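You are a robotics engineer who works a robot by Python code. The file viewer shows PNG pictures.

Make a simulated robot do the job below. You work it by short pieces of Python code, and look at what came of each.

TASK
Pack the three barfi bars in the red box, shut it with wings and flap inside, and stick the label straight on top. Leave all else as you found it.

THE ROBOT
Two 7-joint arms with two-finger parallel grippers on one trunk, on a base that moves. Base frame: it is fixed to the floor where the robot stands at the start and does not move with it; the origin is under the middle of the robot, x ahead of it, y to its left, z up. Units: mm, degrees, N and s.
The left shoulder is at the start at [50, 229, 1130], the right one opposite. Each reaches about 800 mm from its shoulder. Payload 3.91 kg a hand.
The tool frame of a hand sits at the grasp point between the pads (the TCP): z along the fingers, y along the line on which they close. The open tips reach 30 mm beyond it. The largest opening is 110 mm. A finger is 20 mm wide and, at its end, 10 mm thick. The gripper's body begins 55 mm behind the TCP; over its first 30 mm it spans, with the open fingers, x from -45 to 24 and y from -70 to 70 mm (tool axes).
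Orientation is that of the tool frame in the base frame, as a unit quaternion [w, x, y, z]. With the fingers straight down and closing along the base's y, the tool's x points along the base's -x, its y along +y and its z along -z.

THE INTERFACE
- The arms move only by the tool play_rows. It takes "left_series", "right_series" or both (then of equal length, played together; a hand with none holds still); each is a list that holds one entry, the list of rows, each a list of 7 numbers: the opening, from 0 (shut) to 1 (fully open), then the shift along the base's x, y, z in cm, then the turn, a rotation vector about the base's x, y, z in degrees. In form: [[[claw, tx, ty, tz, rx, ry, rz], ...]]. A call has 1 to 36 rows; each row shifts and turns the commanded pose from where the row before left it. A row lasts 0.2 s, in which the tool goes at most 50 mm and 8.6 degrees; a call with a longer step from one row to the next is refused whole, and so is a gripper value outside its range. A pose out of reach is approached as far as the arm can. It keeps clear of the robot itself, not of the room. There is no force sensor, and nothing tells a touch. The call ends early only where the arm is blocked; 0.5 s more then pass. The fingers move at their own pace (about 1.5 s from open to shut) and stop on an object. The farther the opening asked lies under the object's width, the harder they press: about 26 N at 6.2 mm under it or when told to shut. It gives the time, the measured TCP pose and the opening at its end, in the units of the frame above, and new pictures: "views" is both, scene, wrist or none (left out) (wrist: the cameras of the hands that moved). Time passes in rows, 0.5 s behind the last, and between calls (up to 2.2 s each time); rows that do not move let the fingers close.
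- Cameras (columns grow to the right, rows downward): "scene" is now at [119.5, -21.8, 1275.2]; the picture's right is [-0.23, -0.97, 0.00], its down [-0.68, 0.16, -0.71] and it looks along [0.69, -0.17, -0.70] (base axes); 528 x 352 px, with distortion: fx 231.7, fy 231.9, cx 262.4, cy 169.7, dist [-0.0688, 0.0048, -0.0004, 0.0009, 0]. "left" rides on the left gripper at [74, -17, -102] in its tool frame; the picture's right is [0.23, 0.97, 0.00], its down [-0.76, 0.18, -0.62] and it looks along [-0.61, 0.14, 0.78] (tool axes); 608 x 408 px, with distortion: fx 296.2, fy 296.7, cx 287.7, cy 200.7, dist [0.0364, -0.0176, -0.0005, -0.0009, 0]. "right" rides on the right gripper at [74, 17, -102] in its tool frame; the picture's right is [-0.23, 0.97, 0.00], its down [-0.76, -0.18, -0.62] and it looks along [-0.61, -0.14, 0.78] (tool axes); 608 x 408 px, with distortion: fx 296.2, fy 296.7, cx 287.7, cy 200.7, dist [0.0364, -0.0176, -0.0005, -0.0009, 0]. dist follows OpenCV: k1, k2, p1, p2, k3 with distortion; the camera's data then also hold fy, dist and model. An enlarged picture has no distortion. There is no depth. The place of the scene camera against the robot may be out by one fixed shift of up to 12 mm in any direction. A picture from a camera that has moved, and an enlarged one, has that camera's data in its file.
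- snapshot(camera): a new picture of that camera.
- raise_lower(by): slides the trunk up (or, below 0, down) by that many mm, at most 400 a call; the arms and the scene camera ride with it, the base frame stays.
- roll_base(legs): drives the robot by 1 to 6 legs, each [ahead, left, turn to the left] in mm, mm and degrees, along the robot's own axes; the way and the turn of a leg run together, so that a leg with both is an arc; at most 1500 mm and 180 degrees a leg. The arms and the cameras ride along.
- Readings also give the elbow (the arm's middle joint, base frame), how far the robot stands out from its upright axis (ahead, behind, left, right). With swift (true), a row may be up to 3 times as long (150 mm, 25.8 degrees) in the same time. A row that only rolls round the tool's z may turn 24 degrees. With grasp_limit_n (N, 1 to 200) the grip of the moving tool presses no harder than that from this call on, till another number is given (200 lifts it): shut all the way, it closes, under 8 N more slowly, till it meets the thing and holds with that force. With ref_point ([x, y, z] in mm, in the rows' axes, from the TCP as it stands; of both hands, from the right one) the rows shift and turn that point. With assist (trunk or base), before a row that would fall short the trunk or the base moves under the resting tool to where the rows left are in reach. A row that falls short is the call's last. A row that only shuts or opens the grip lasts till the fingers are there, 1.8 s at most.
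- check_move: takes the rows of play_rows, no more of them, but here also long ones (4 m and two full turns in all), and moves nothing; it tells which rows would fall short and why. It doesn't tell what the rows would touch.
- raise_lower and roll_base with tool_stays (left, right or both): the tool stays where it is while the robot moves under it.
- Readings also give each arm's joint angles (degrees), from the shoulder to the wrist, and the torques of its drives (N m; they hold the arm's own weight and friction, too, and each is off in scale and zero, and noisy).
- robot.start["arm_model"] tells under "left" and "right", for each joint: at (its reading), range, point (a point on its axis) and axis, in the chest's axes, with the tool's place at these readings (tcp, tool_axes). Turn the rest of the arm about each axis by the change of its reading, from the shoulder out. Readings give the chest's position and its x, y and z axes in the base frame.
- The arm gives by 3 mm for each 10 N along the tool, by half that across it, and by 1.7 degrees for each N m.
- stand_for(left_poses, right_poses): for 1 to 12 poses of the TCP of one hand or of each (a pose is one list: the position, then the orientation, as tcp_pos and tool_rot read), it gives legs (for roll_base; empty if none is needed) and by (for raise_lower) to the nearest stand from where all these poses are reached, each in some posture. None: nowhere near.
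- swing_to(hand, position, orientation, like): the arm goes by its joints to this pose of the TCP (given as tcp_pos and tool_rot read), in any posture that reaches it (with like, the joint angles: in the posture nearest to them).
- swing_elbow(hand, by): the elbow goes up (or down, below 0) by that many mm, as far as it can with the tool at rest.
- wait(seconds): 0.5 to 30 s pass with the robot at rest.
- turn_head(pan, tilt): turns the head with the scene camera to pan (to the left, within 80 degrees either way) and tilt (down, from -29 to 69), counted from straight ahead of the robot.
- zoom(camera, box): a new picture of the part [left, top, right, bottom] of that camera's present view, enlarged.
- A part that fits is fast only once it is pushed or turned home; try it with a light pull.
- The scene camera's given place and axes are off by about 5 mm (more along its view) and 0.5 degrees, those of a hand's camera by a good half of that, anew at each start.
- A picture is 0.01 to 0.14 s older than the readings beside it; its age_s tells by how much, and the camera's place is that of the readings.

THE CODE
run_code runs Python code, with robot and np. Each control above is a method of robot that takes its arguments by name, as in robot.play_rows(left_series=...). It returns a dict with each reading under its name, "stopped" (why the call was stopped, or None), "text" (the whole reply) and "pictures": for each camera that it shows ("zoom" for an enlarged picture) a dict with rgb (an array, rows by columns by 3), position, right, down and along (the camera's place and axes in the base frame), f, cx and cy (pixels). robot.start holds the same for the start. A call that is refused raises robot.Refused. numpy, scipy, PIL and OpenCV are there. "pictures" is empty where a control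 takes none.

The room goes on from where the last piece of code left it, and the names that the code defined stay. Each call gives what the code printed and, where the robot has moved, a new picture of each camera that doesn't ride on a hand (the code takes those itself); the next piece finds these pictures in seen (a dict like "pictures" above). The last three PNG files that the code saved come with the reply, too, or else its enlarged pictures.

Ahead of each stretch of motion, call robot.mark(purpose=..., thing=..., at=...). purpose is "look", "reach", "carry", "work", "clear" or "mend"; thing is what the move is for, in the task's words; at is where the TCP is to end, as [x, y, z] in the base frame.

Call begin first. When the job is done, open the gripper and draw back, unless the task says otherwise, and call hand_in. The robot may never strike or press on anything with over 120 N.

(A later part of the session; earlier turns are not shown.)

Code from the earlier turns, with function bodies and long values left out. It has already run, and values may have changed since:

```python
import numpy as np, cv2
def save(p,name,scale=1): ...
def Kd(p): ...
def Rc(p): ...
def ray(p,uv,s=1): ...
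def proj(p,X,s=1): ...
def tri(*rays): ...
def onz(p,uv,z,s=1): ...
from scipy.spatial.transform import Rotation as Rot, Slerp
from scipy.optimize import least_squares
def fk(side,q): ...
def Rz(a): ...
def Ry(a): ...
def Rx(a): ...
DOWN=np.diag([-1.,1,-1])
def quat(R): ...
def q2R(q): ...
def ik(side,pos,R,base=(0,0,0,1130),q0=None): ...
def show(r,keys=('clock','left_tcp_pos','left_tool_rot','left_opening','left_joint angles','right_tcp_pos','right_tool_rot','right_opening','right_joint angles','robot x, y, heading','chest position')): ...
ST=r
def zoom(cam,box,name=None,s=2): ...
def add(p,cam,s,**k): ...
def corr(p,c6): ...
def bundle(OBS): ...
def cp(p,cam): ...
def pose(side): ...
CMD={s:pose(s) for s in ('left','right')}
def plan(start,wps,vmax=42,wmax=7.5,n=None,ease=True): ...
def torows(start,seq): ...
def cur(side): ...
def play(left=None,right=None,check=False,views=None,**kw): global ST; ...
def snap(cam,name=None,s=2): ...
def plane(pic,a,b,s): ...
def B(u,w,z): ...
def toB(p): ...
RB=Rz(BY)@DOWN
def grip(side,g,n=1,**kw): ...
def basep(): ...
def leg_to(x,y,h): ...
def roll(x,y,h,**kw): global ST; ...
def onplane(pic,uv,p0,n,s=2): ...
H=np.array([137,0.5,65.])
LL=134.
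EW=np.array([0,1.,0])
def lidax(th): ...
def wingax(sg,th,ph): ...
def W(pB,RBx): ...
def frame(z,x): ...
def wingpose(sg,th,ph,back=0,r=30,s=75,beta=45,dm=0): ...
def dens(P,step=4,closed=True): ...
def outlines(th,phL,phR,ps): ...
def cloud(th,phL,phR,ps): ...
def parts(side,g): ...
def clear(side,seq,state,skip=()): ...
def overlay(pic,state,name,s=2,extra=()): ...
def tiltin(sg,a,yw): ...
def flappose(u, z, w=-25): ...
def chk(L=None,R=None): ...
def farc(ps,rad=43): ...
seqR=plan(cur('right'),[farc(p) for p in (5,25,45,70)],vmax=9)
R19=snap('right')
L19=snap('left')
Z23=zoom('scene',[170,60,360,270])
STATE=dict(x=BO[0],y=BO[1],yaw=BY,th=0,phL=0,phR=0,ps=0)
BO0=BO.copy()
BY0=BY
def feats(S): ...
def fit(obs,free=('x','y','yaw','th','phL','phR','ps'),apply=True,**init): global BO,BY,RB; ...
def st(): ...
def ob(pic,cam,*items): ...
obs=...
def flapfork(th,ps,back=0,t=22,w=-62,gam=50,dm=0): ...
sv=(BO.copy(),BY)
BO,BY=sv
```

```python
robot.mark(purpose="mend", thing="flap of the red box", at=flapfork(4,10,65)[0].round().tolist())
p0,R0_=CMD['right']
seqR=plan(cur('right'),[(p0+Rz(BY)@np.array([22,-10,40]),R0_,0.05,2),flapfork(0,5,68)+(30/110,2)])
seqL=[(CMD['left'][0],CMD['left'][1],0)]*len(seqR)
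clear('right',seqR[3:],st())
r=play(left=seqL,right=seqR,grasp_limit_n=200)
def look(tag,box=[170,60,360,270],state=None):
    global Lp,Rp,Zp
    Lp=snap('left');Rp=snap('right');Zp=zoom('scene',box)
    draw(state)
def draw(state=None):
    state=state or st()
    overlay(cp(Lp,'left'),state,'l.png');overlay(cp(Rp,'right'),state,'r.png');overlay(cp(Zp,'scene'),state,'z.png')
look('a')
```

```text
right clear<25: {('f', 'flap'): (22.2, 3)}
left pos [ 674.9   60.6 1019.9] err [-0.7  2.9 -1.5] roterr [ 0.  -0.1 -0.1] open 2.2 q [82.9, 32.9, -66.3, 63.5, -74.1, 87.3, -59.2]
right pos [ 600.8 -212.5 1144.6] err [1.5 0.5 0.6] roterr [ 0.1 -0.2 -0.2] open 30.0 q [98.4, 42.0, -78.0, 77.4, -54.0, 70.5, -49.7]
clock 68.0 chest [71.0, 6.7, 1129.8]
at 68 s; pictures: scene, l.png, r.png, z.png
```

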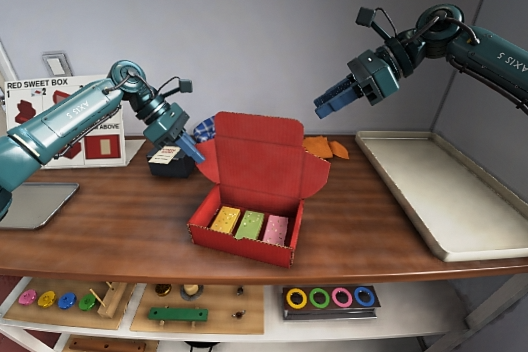

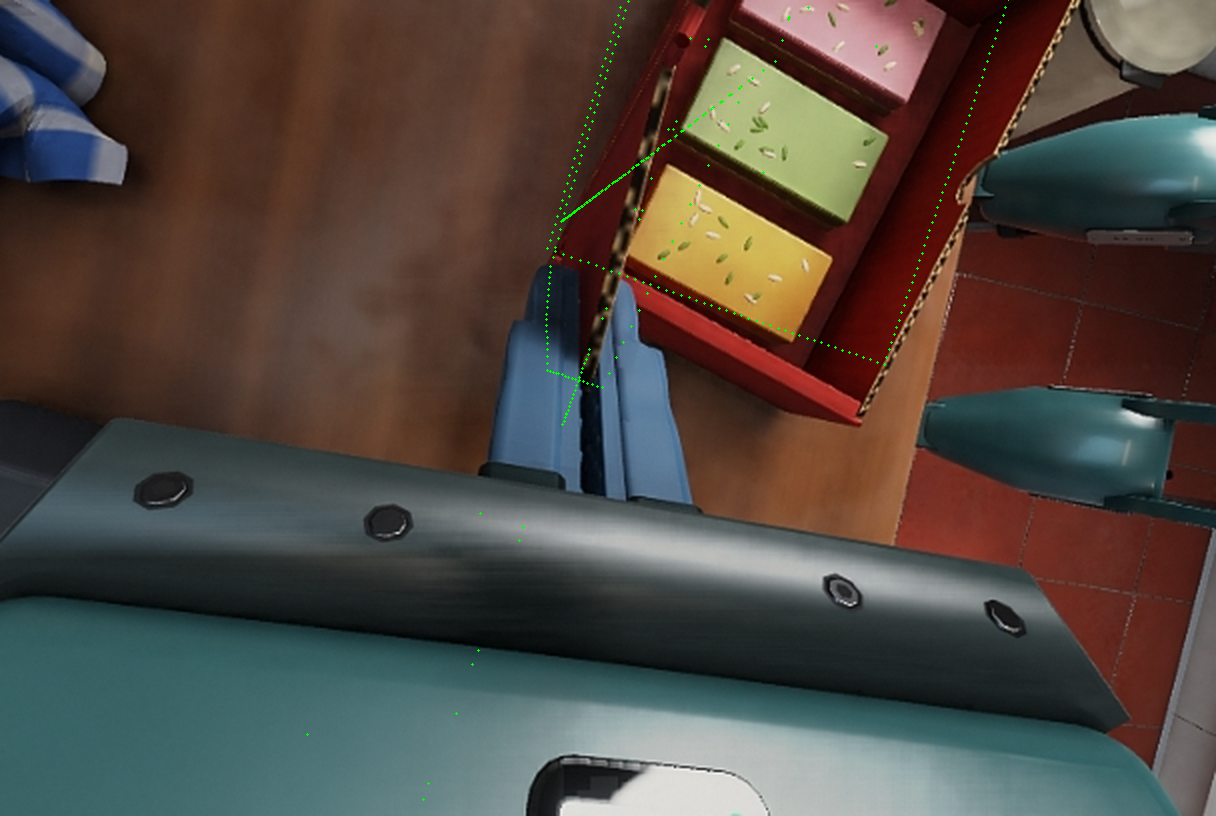

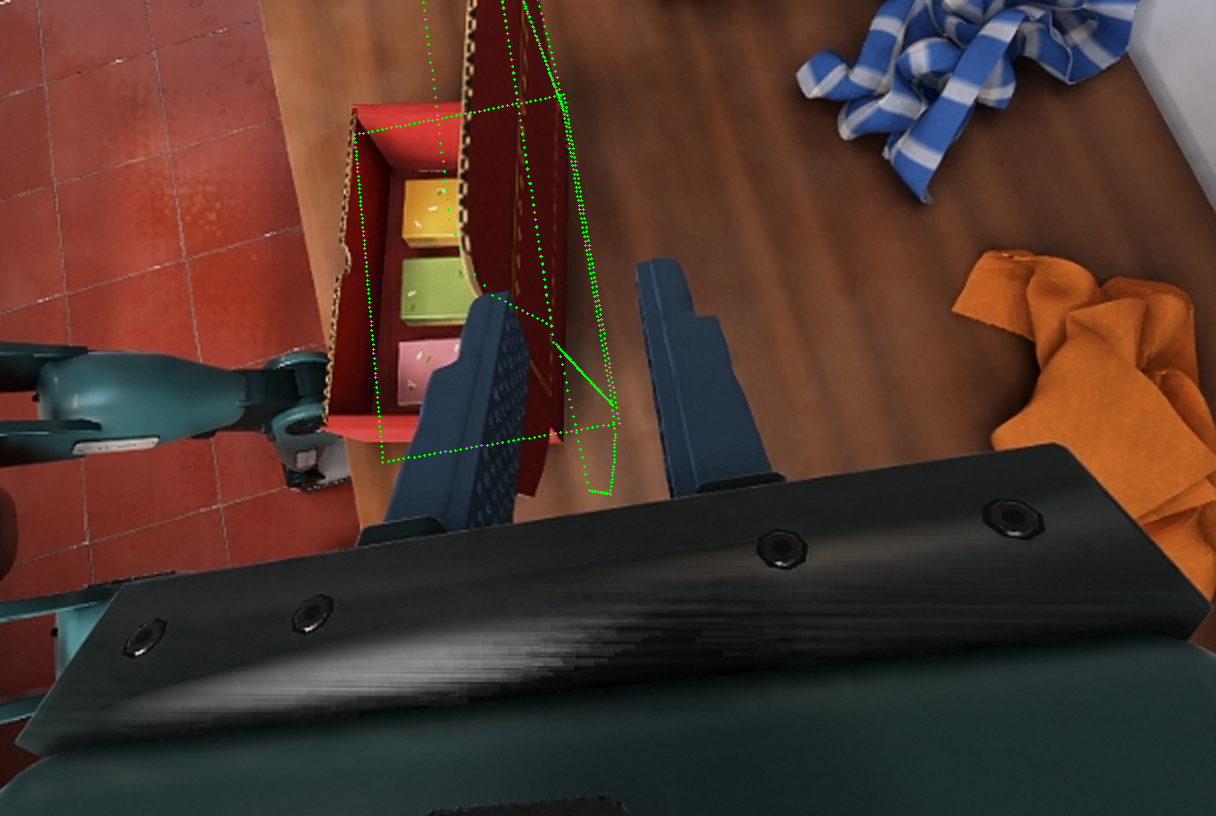

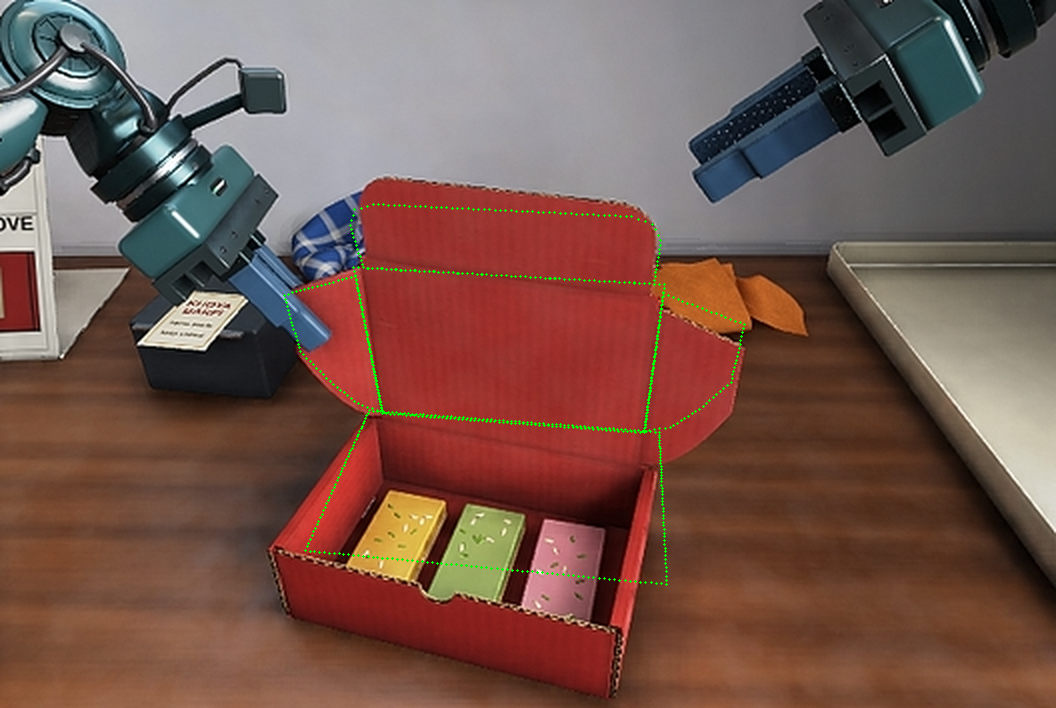

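```python
obs=ob(Zp,'scene',('FTL',(269,548)),('FTR',(625,631)),('FBL',(286,615)),('FBR',(616,699)),('BTR',(658,468)),('BTL',(366,414)),('lidTL',(359,261)),('lidTR',(661,298)),('wingR',(744,347)),('wR2',(731,412)),('ftop',(390,178)),('ftop',(625,202)))
obs+=ob(Lp,'left',('FTL',(862,424)),('wingL',(588,390)),('lidTL',(683,41)))
obs+=ob(Rp,'right',('FTL',(354,104)),('FTR',(324,431)),('ftop',(471,20)),('ftop',(463,200)),('wR2',(535,494)))
S=fit(obs,th=0,ps=0,yaw=-26,phL=16)
draw()
F=feats(STATE)
for k in ('FBL','FBR','BBL','BBR'): print(k,(Rz(-BY0)@(F[k][0]-BO0)).round())
pic=cp(snap('scene'),'scene'); print('edge',[(Rz(-BY0)@(onz(pic,u,862.3)-BO0)).round() for u in [(100,271),(260,277),(400,275)]])
```

```text
{'x': 502.4, 'y': -19.5, 'yaw': -25.6, 'th': 0.7, 'phL': 15.2, 'phR': -1.2, 'ps': -1.1}
[('FTL', 0.9), ('FTR', 2.0), ('FBL', 1.9), ('FBR', 2.0), ('BTR', 1.8), ('BTL', 2.4), ('lidTL', 3.5), ('lidTR', 1.1), ('wingR', 0.3), ('wR2', 0.4), ('ftop', 0.2), ('ftop', 0.7), ('FTL', 3.8), ('wingL', 0.5), ('lidTL', 2.7), ('FTL', 2.5), ('FTR', 2.3), ('ftop', 0.1), ('ftop', 1.8), ('wR2', 1.3)]
FBL [  8. 148.   1.]
FBR [-52. -61.   1.]
BBL [143. 110.   1.]
BBR [  83. -100.    1.]
edge [array([-67., 323.,   0.]), array([-71.,  -1.,   0.]), array([ -71., -277.,    0.])]
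at 68 s; pictures: l.png, r.png, z.png
```

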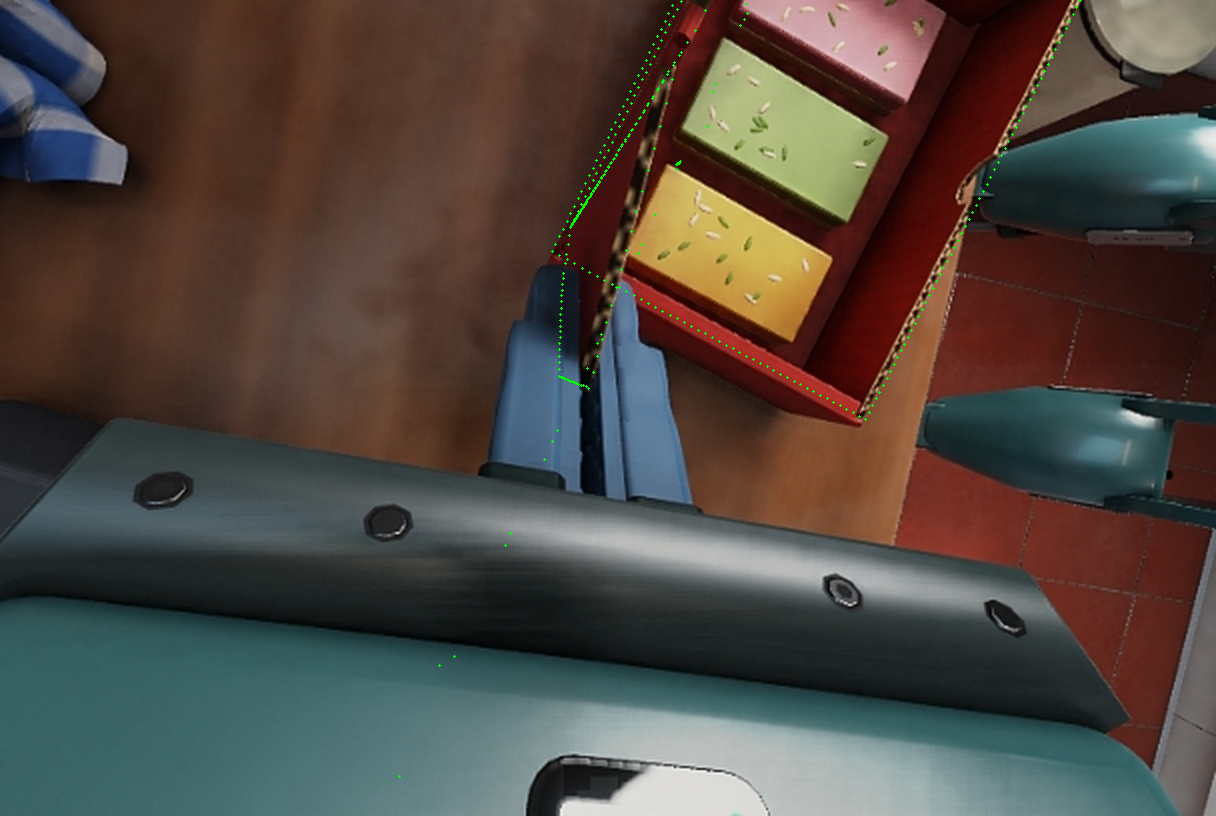

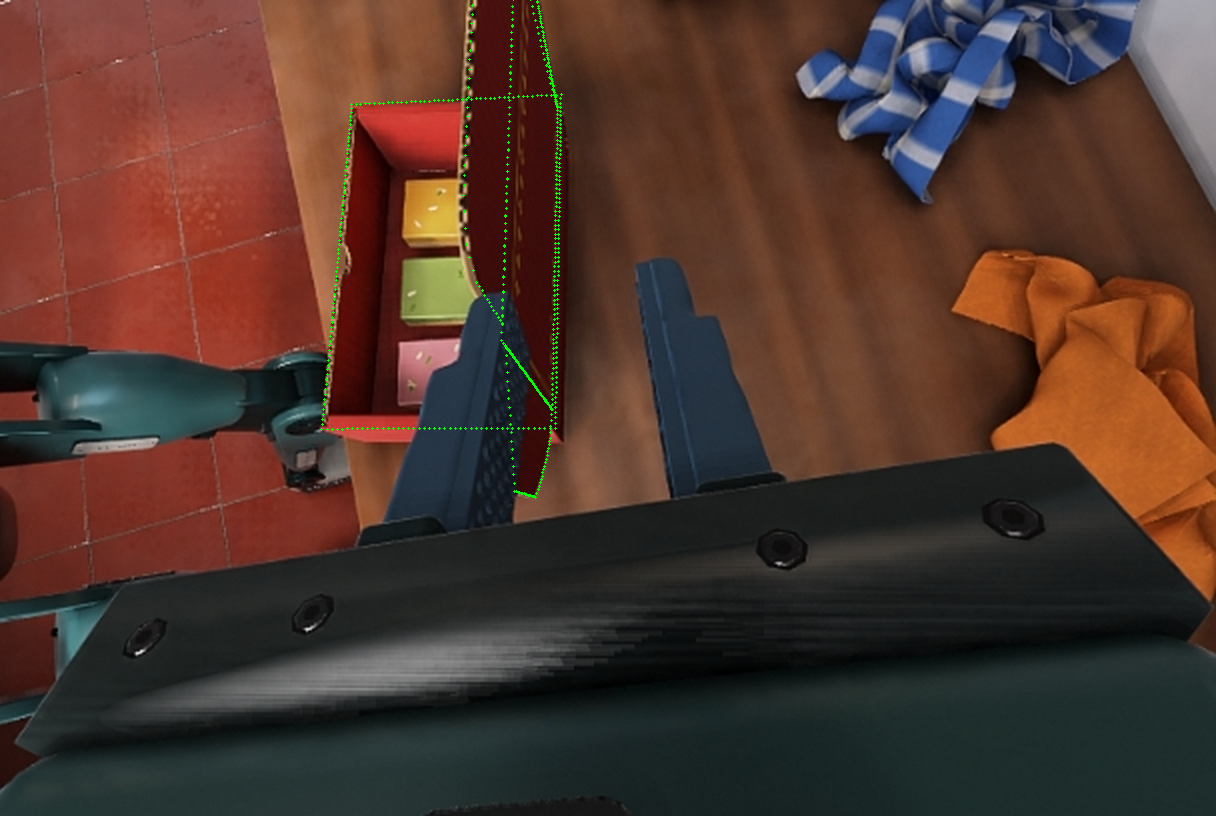

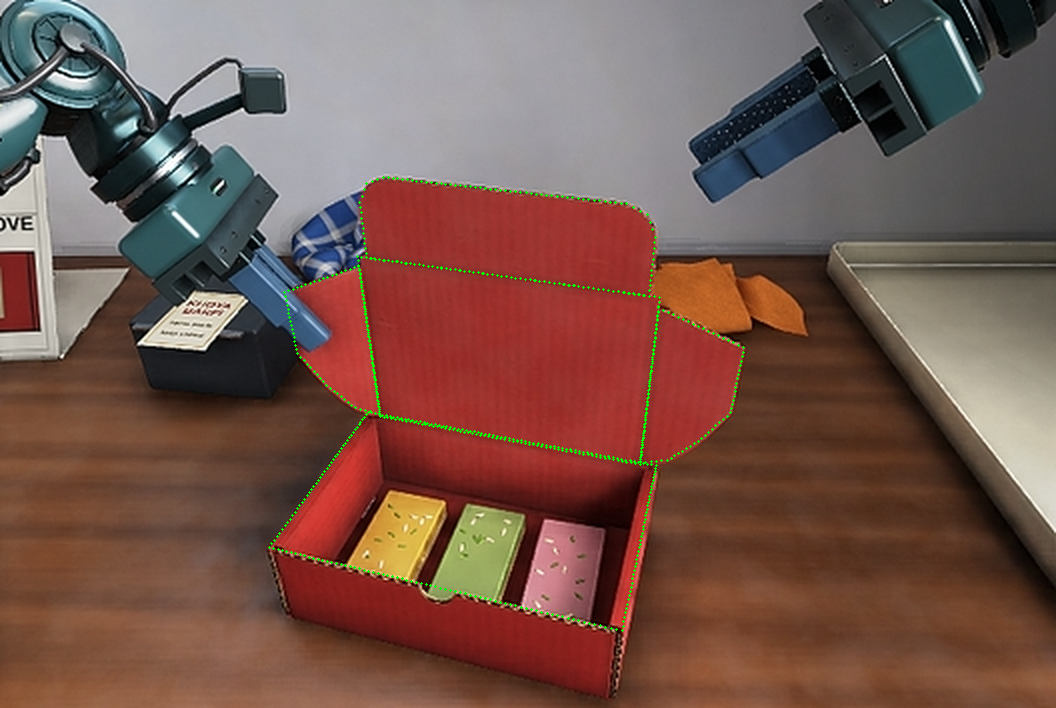

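```python
robot.mark(purpose="reach", thing="flap of the red box", at=flapfork(0,0)[0].round().tolist())
seqR=plan(cur('right'),[flapfork(0.5,0,52)+(28/110,),flapfork(0.5,0,25)+(24/110,1.5),flapfork(0.5,0,0)+(14/110,1.5)],vmax=20)
clear('right',seqR,st())
r=play(right=seqR)
look('b')
```

```text
right clear<25: {('f', 'lid'): (15.3, 6), ('f', 'flap'): (6.7, 6)}
right pos [ 590.8 -151.3 1099.1] err [ 1.7  0.9 -1.5] roterr [ 0.2  0.1 -0.1] open 14.4 q [97.4, 41.5, -84.2, 90.4, -61.9, 55.3, -29.8]
clock 70.1 chest [71.0, 8.3, 1131.8]
at 70 s; pictures: scene, l.png, r.png, z.png
```

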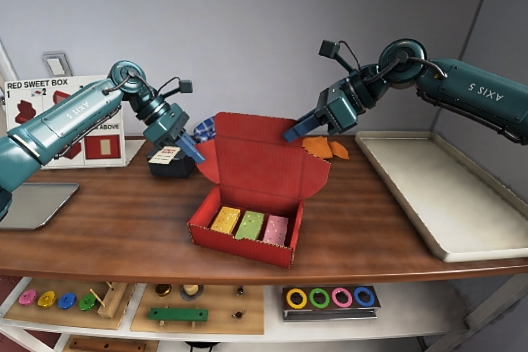

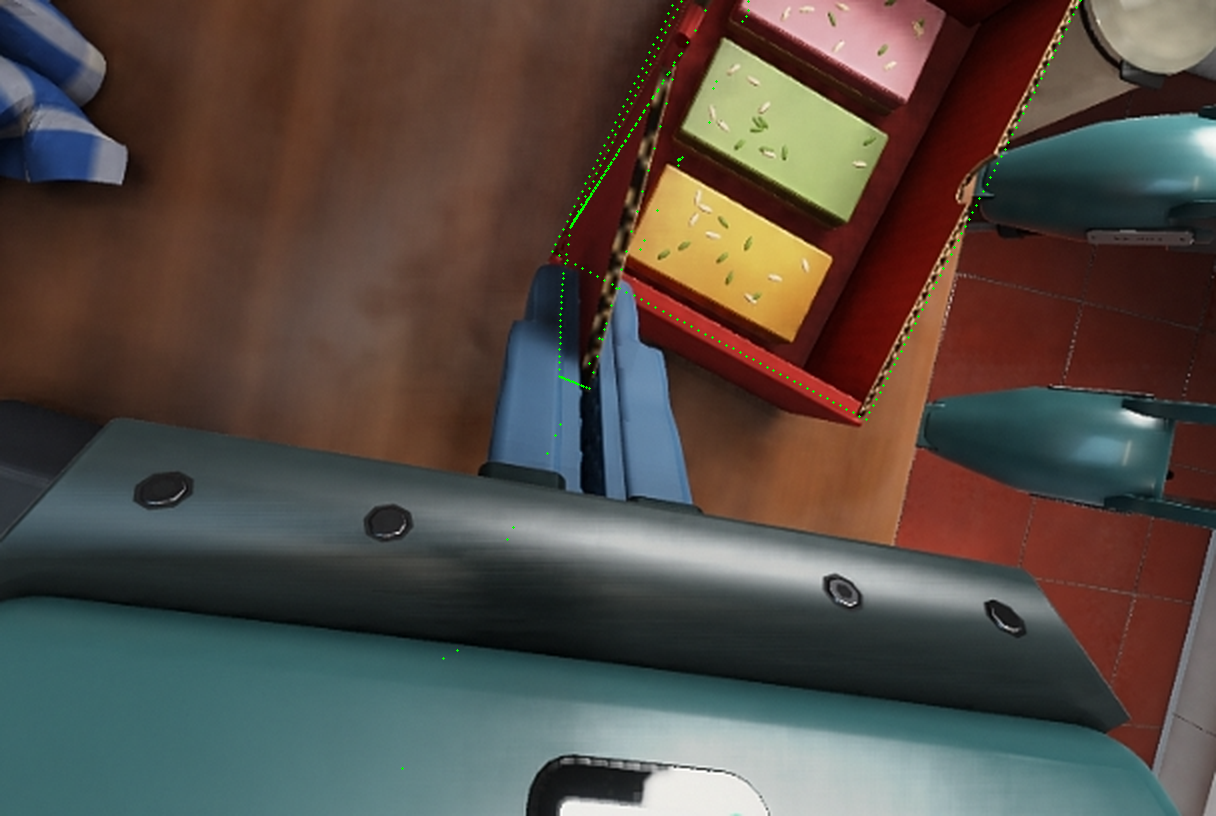

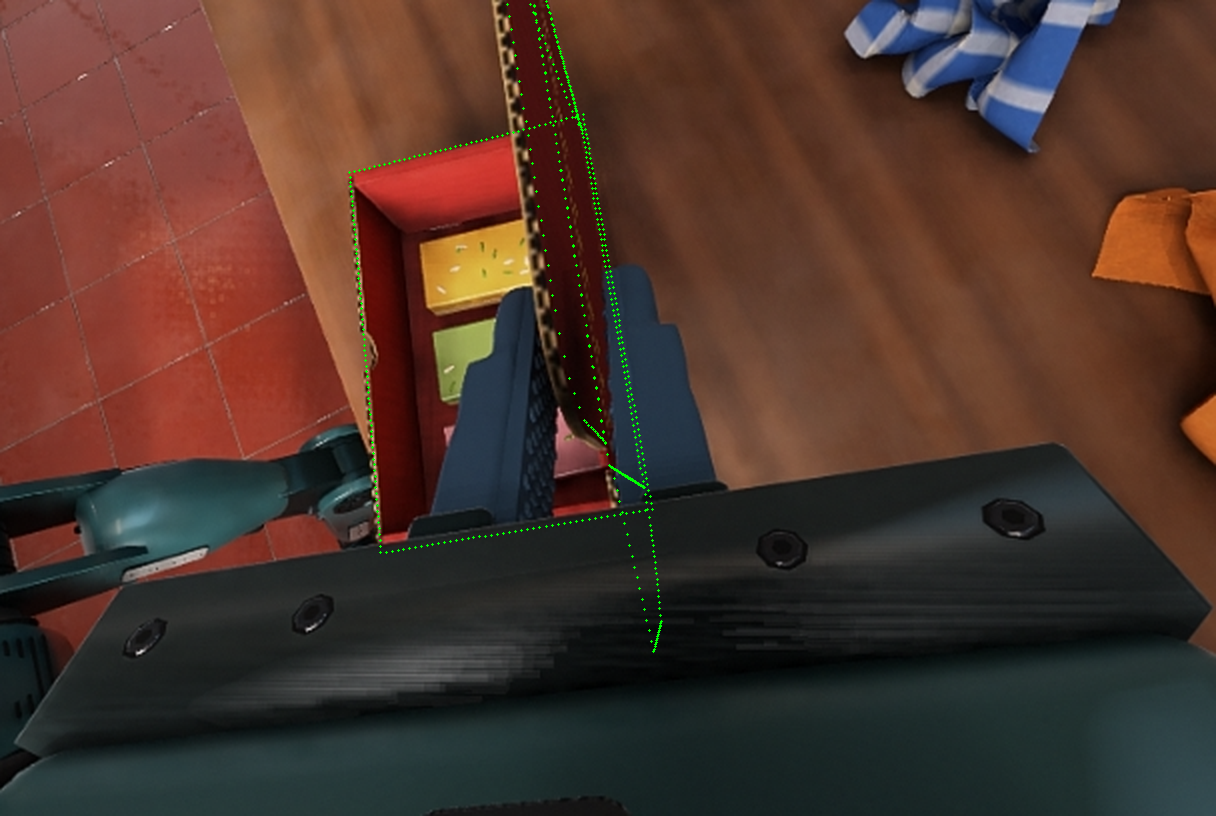

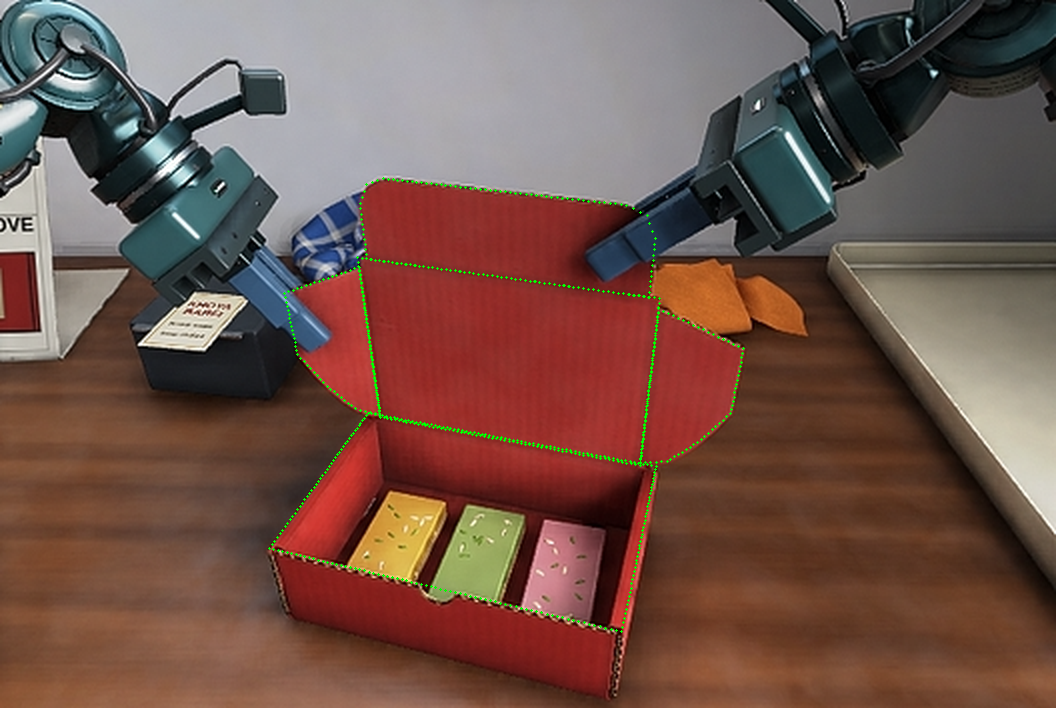

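```python
r=grip('right',0)
piv=B(137,99,0); dy=15.8
p0,R0_=CMD['right']
def rotabout(p,R,piv,Rm): return piv+Rm@(p-piv),Rm@R
wps=[rotabout(p0,R0_,piv,Rz(a))+(0,) for a in (5,10,dy)]
robot.mark(purpose="mend", thing="red box", at=wps[-1][0].round().tolist())
seqR=plan(cur('right'),wps,vmax=8)
r=play(right=seqR)
BO=piv+Rz(dy)@(BO-piv); BY+=dy; STATE.update(x=BO[0],y=BO[1],yaw=BY,phL=0)
look('c')
```

```text
right pos [ 589.6 -150.8 1098.4] err [ 0.5  1.4 -2.2] roterr [0.1 0.1 0. ] open 2.4 q [97.3, 41.6, -84.2, 90.6, -61.9, 55.2, -29.7]
clock 70.7 chest [71.0, 8.4, 1131.8]
right pos [ 634.7 -165.7 1100. ] err [-1.7  2.  -0.6] roterr [-0.  -0.1 -0.2] open 2.3 q [93.9, 28.9, -78.4, 62.1, -52.0, 74.8, -57.8]
clock 72.6 chest [71.1, 8.4, 1131.8]
at 73 s; pictures: scene, l.png, r.png, z.png
```

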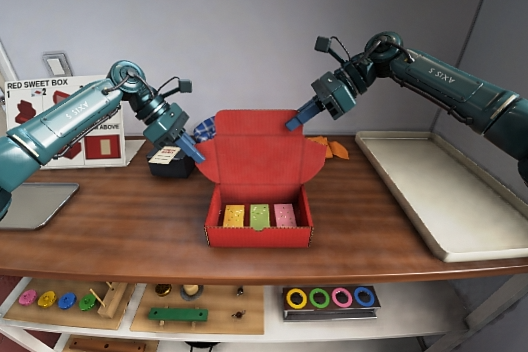

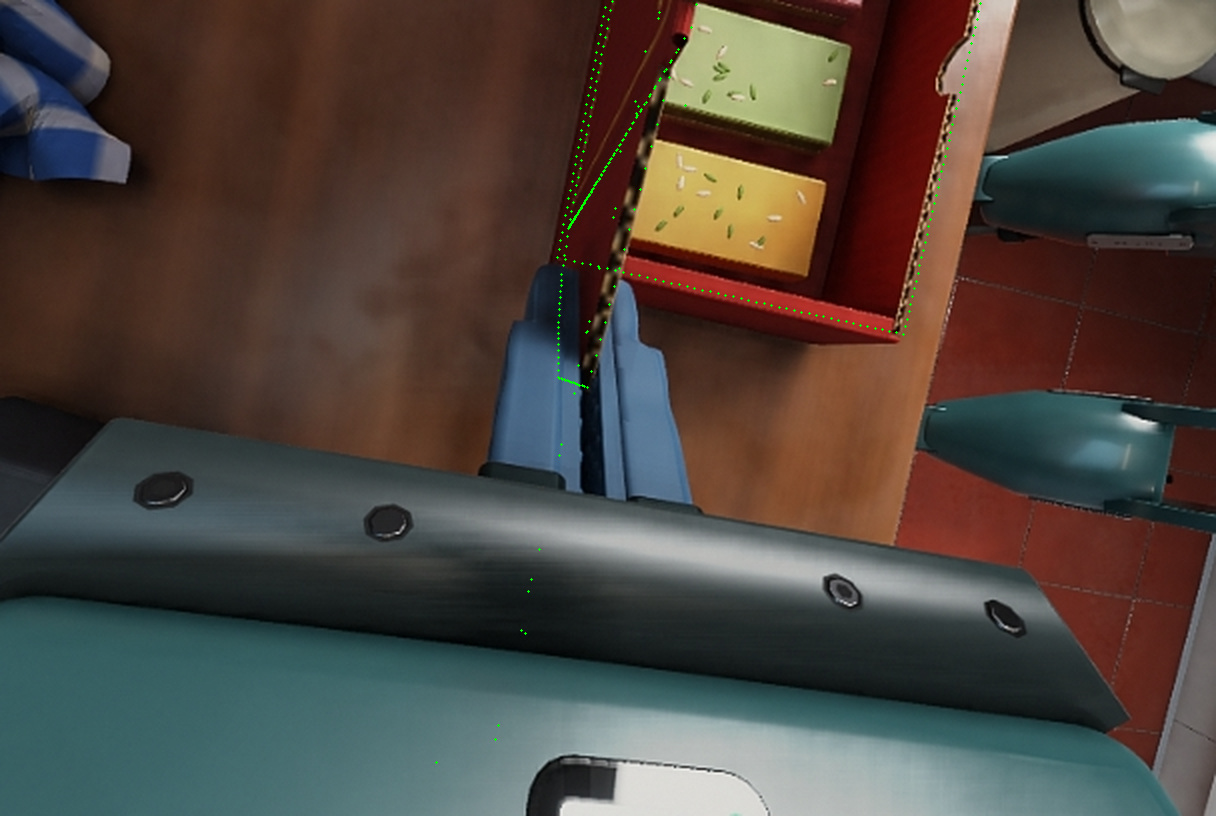

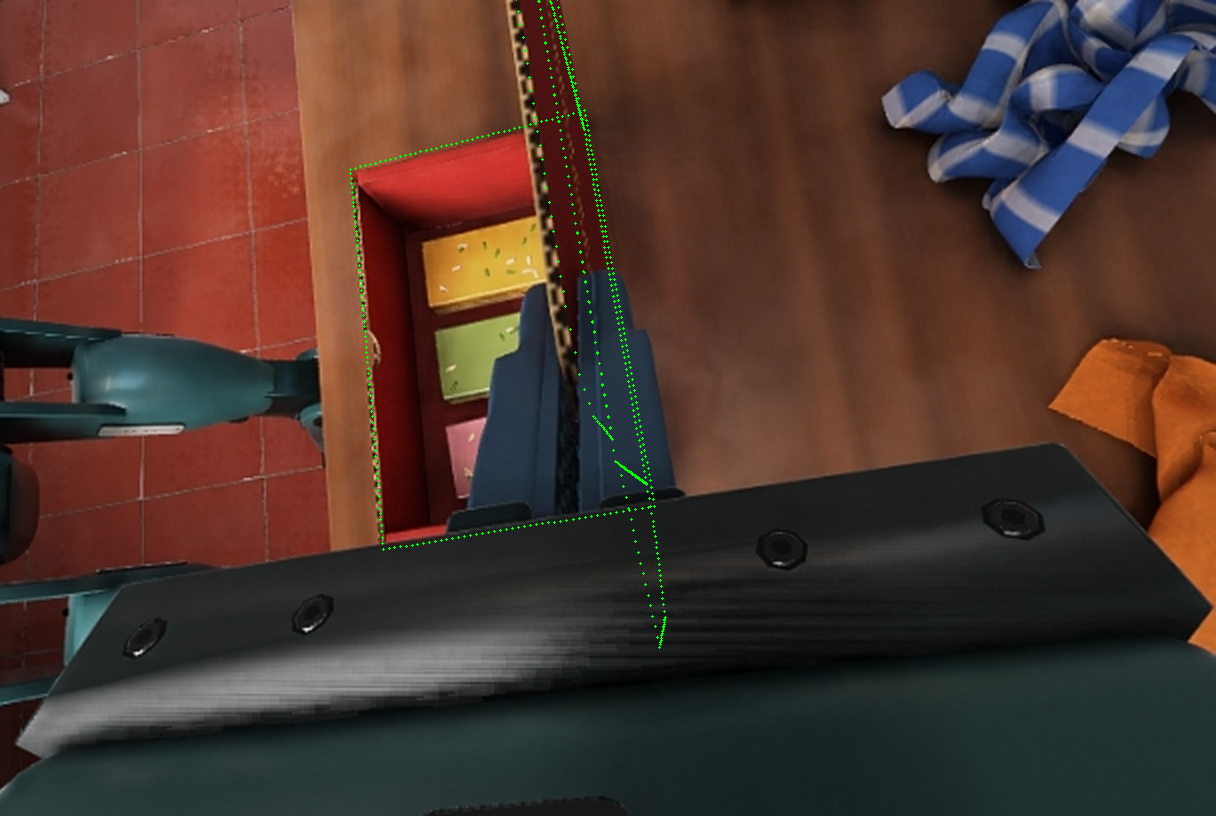

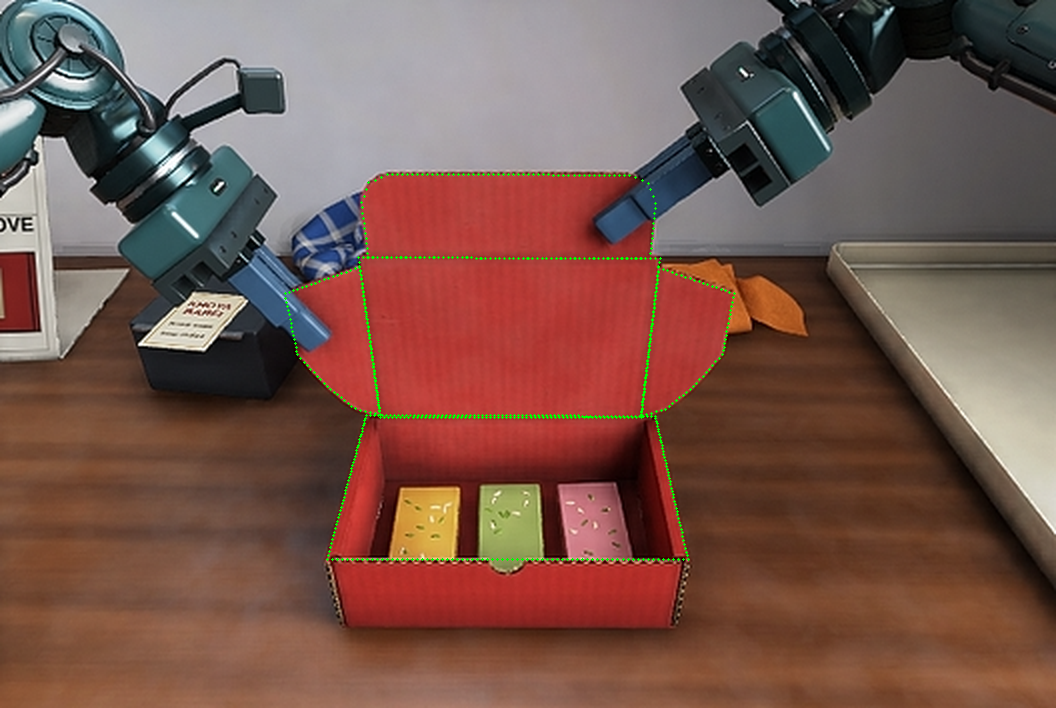

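```python
def RwB(a): return Rot.from_rotvec(-np.radians(a)*Rz(BY)[:,1]).as_matrix()
fp0,fR0=CMD['right']; fpiv=B(136.3,0,199)
def ftw(ps,g=0): return rotabout(fp0,fR0,fpiv,RwB(ps))+(g,)
robot.mark(purpose="work", thing="flap of the red box", at=ftw(112)[0].round().tolist())
seqR=plan(cur('right'),[ftw(a) for a in range(10,61,10)],wmax=6)
r=play(right=seqR)
STATE['ps']=60
look('d'); print(r['left_opening'],r['left_tcp_pos'],r['right_joint torques'])
```

```text
right pos [ 603.2 -160.5 1078.9] err [-0.   1.5 -1.4] roterr [-0.   0.2  0.3] open 2.4 q [86.0, 50.4, -83.3, 106.1, -94.3, 22.9, -63.4]
clock 75.1 chest [71.3, 8.6, 1130.9]
2.3 [676.8, 60.4, 1020.4] [8.47, 1.84, 6.27, 0.89, -0.4, -2.0, -0.31]
at 75 s; pictures: scene, l.png, r.png, z.png
```

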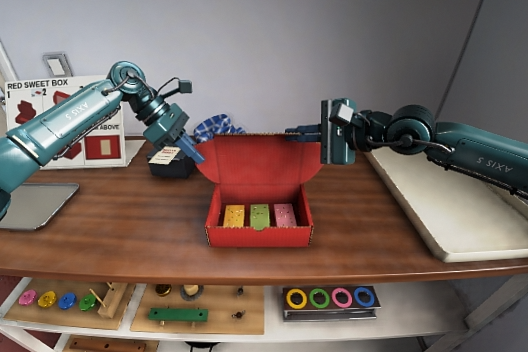

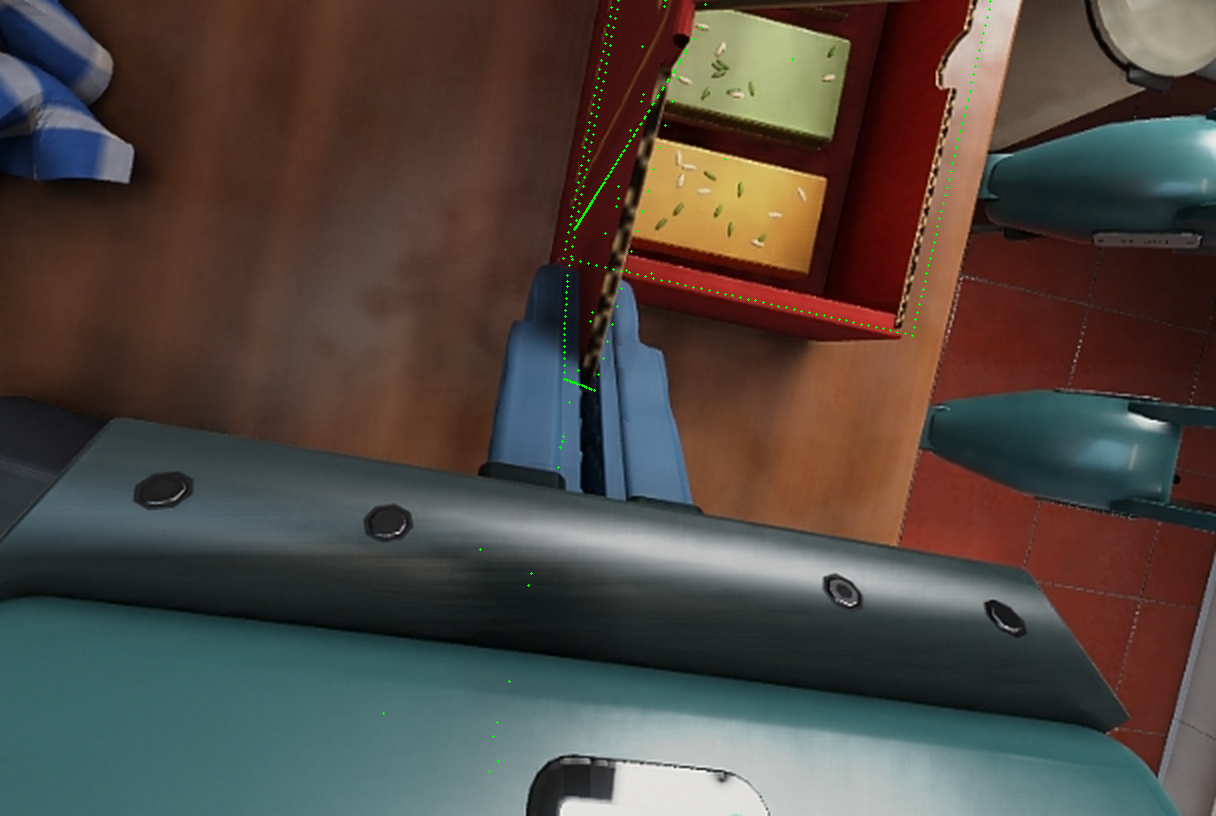

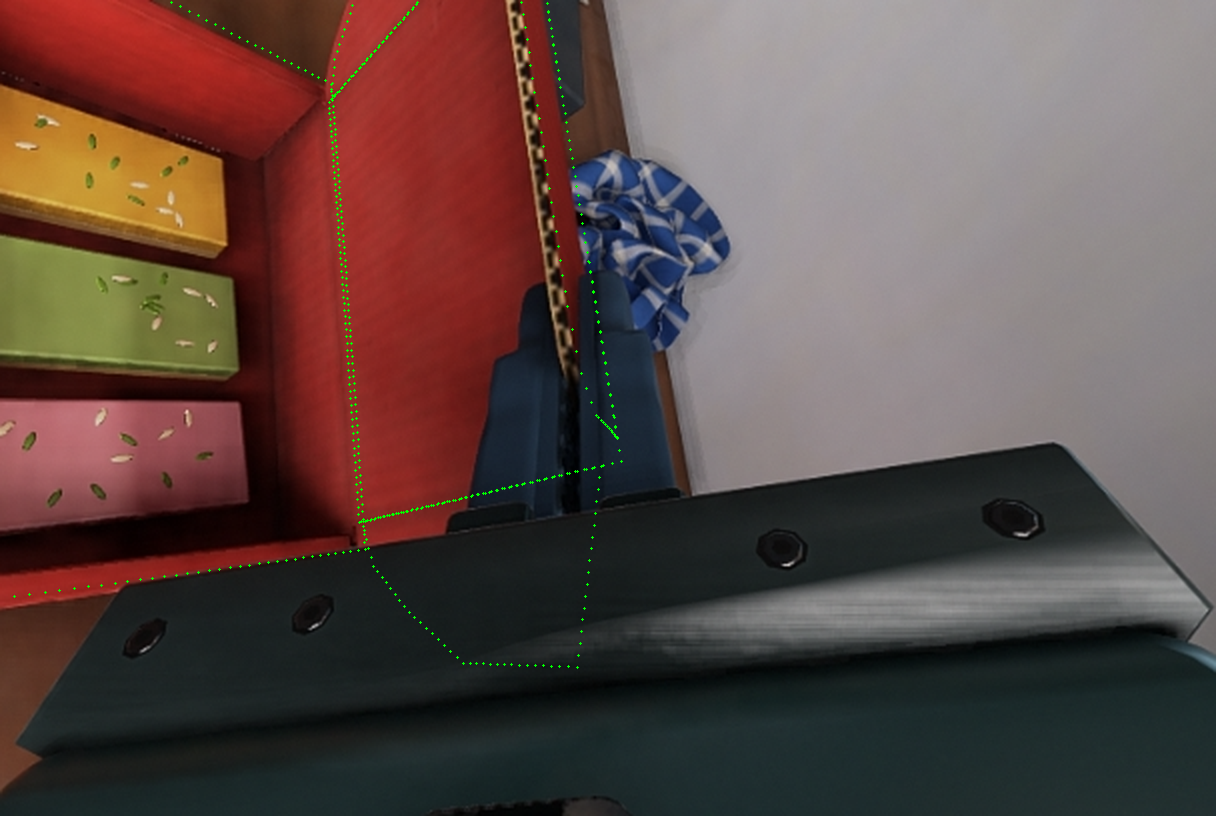

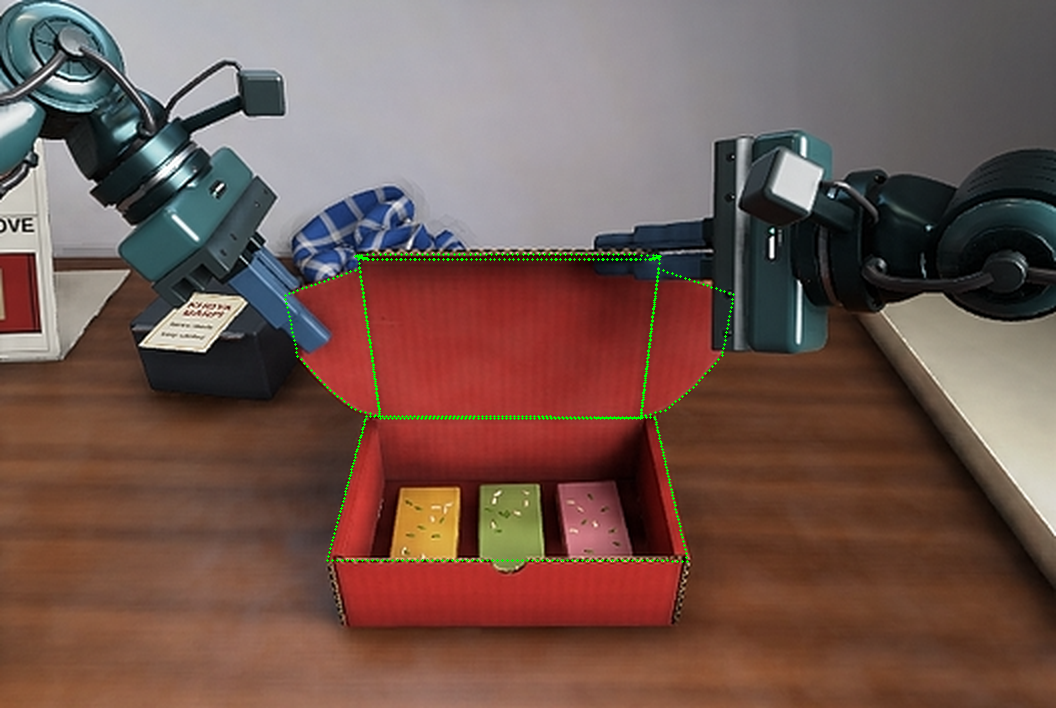

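```python
seqR=plan(cur('right'),[ftw(a) for a in (70,80,90,100,112)],wmax=5.5)
clear('right',seqR,lambda i:(0,0,0,60+52*(i+1)/len(seqR)))
c=play(right=seqR,check=True)
if 'every row' in c['text']:
    r=play(right=seqR); STATE['ps']=112
    look('e'); print(r['left_opening'],r['left_tcp_pos'],r['right_joint torques'])
```

```text
right clear<25: {('f', 'lid'): (10.6, 10), ('body', 'wingR'): (11.7, 10), ('f', 'flap'): (0.0, 0)}
11 rows; every row is in reach
right pos [ 601.1 -161.1 1047.5] err [-0.5  0.6  1.7] roterr [-0.3  0.9  0.2] open 2.4 q [47.7, 44.8, -58.6, 103.5, -139.4, -8.7, -85.3]
clock 78.1 chest [71.2, 8.6, 1130.8]
2.2 [676.8, 60.2, 1020.2] [8.42, 4.01, 6.66, 2.06, 0.11, -2.01, -0.29]
at 78 s; pictures: scene, l.png, r.png, z.png
```

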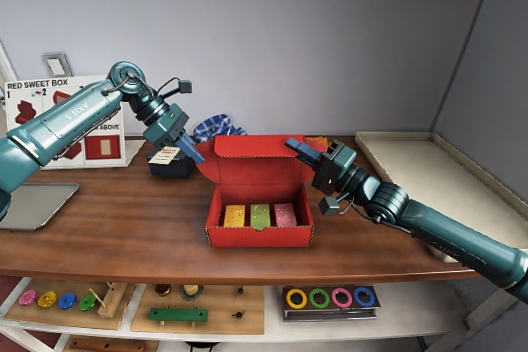

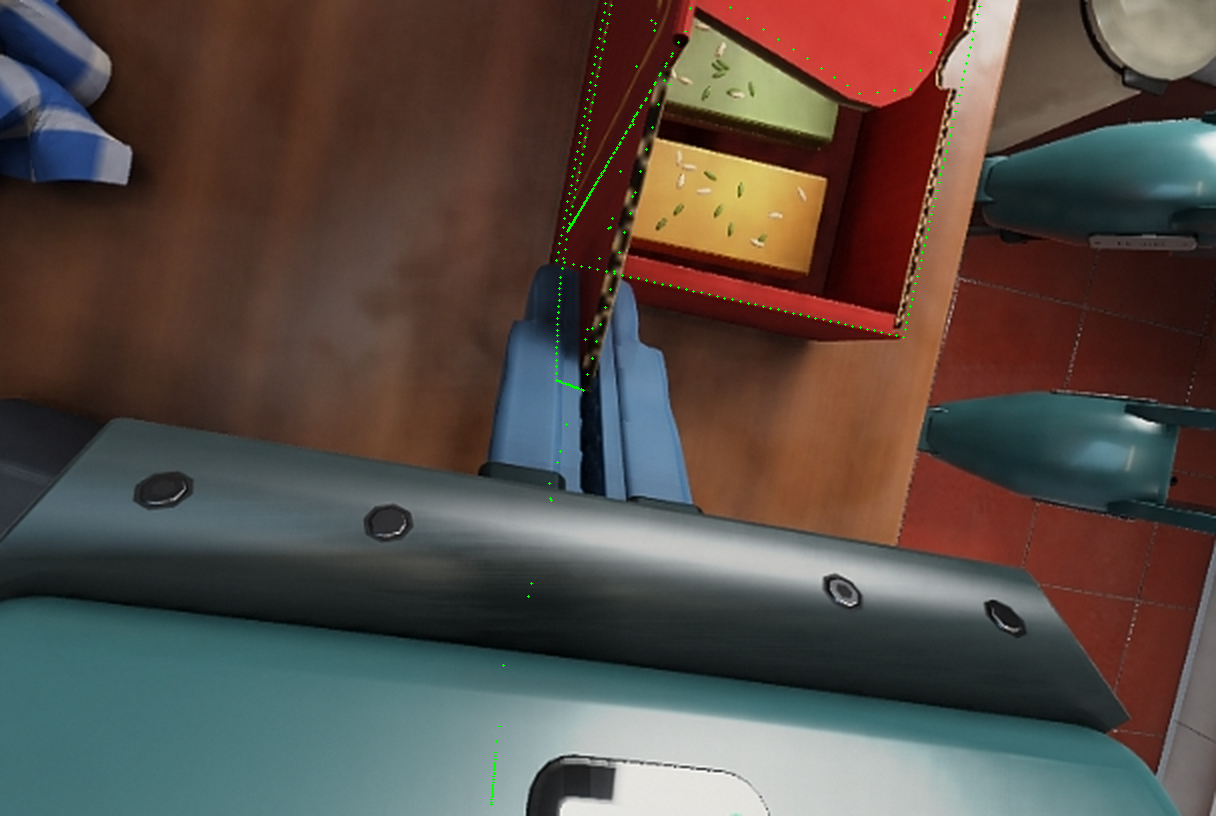

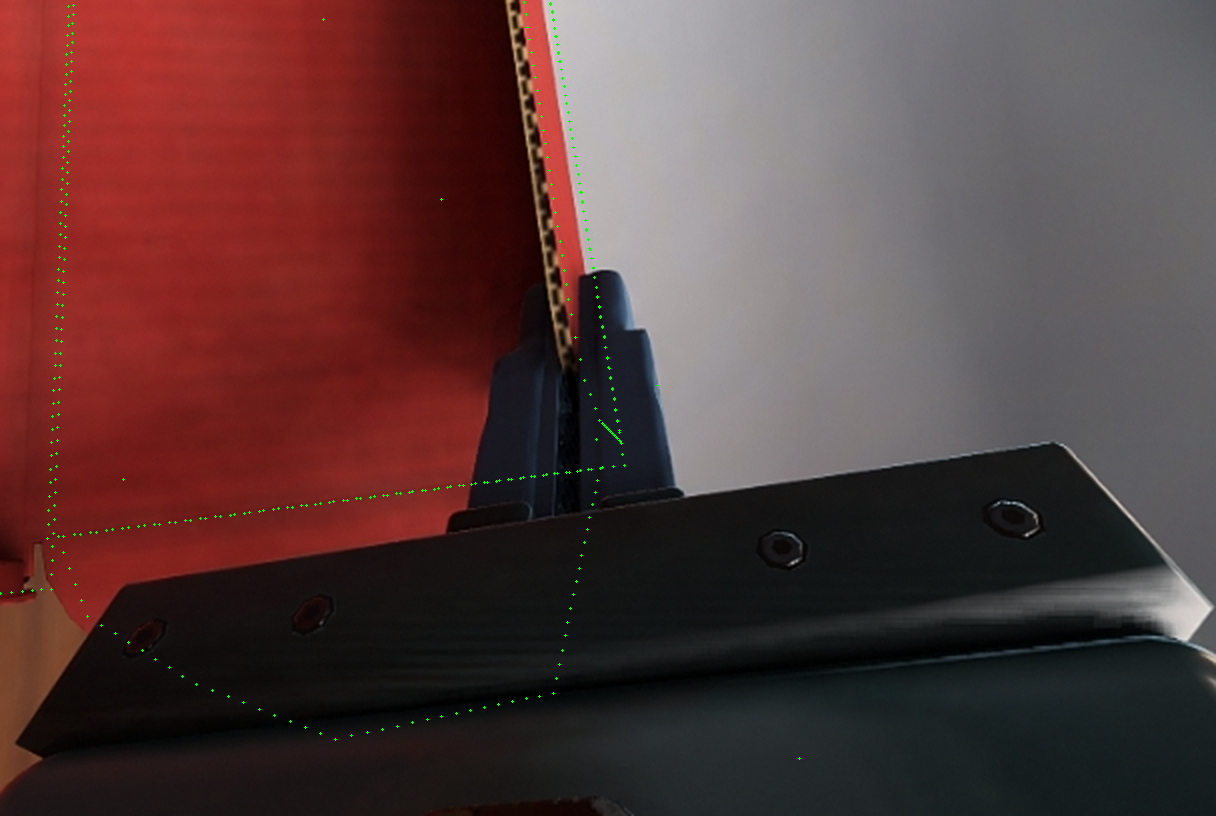

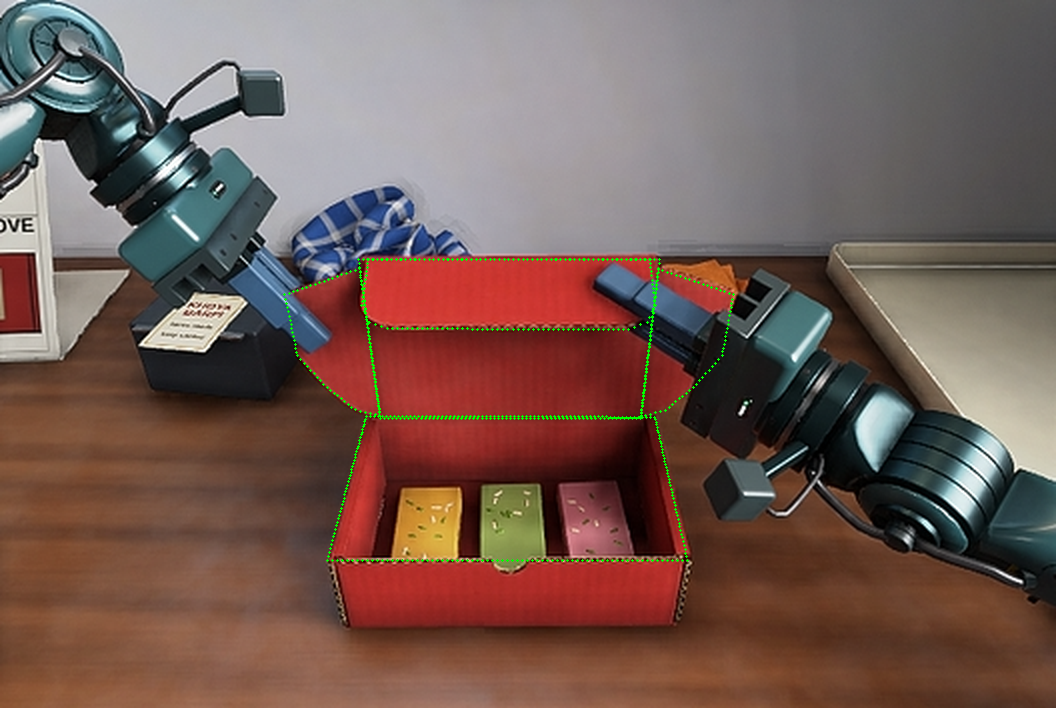

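```python
print(toB(ST['right_elbow']))
seqR=plan(cur('right'),[ftw(100,0),ftw(90,10/110),ftw(82,24/110)],wmax=5.5)
c=play(right=seqR,check=True)
r=play(right=seqR+[seqR[-1]]); STATE['ps']=82
look('f'); print(r['left_opening'],r['left_tcp_pos'],toB(r['right_elbow']))
```

```text
[-223.6 -441.   120. ]
7 rows; every row is in reach
right pos [ 599.2 -160.5 1066.6] err [0.5 0.7 0.6] roterr [ 0.1 -0.1 -0.1] open 24.1 q [57.6, 47.9, -58.4, 110.2, -121.1, 17.8, -71.6]
clock 80.5 chest [71.1, 8.5, 1130.8]
2.2 [676.9, 60.8, 1021.0] [-214.1 -453.3  158.7]
at 81 s; pictures: scene, l.png, r.png, z.png
```

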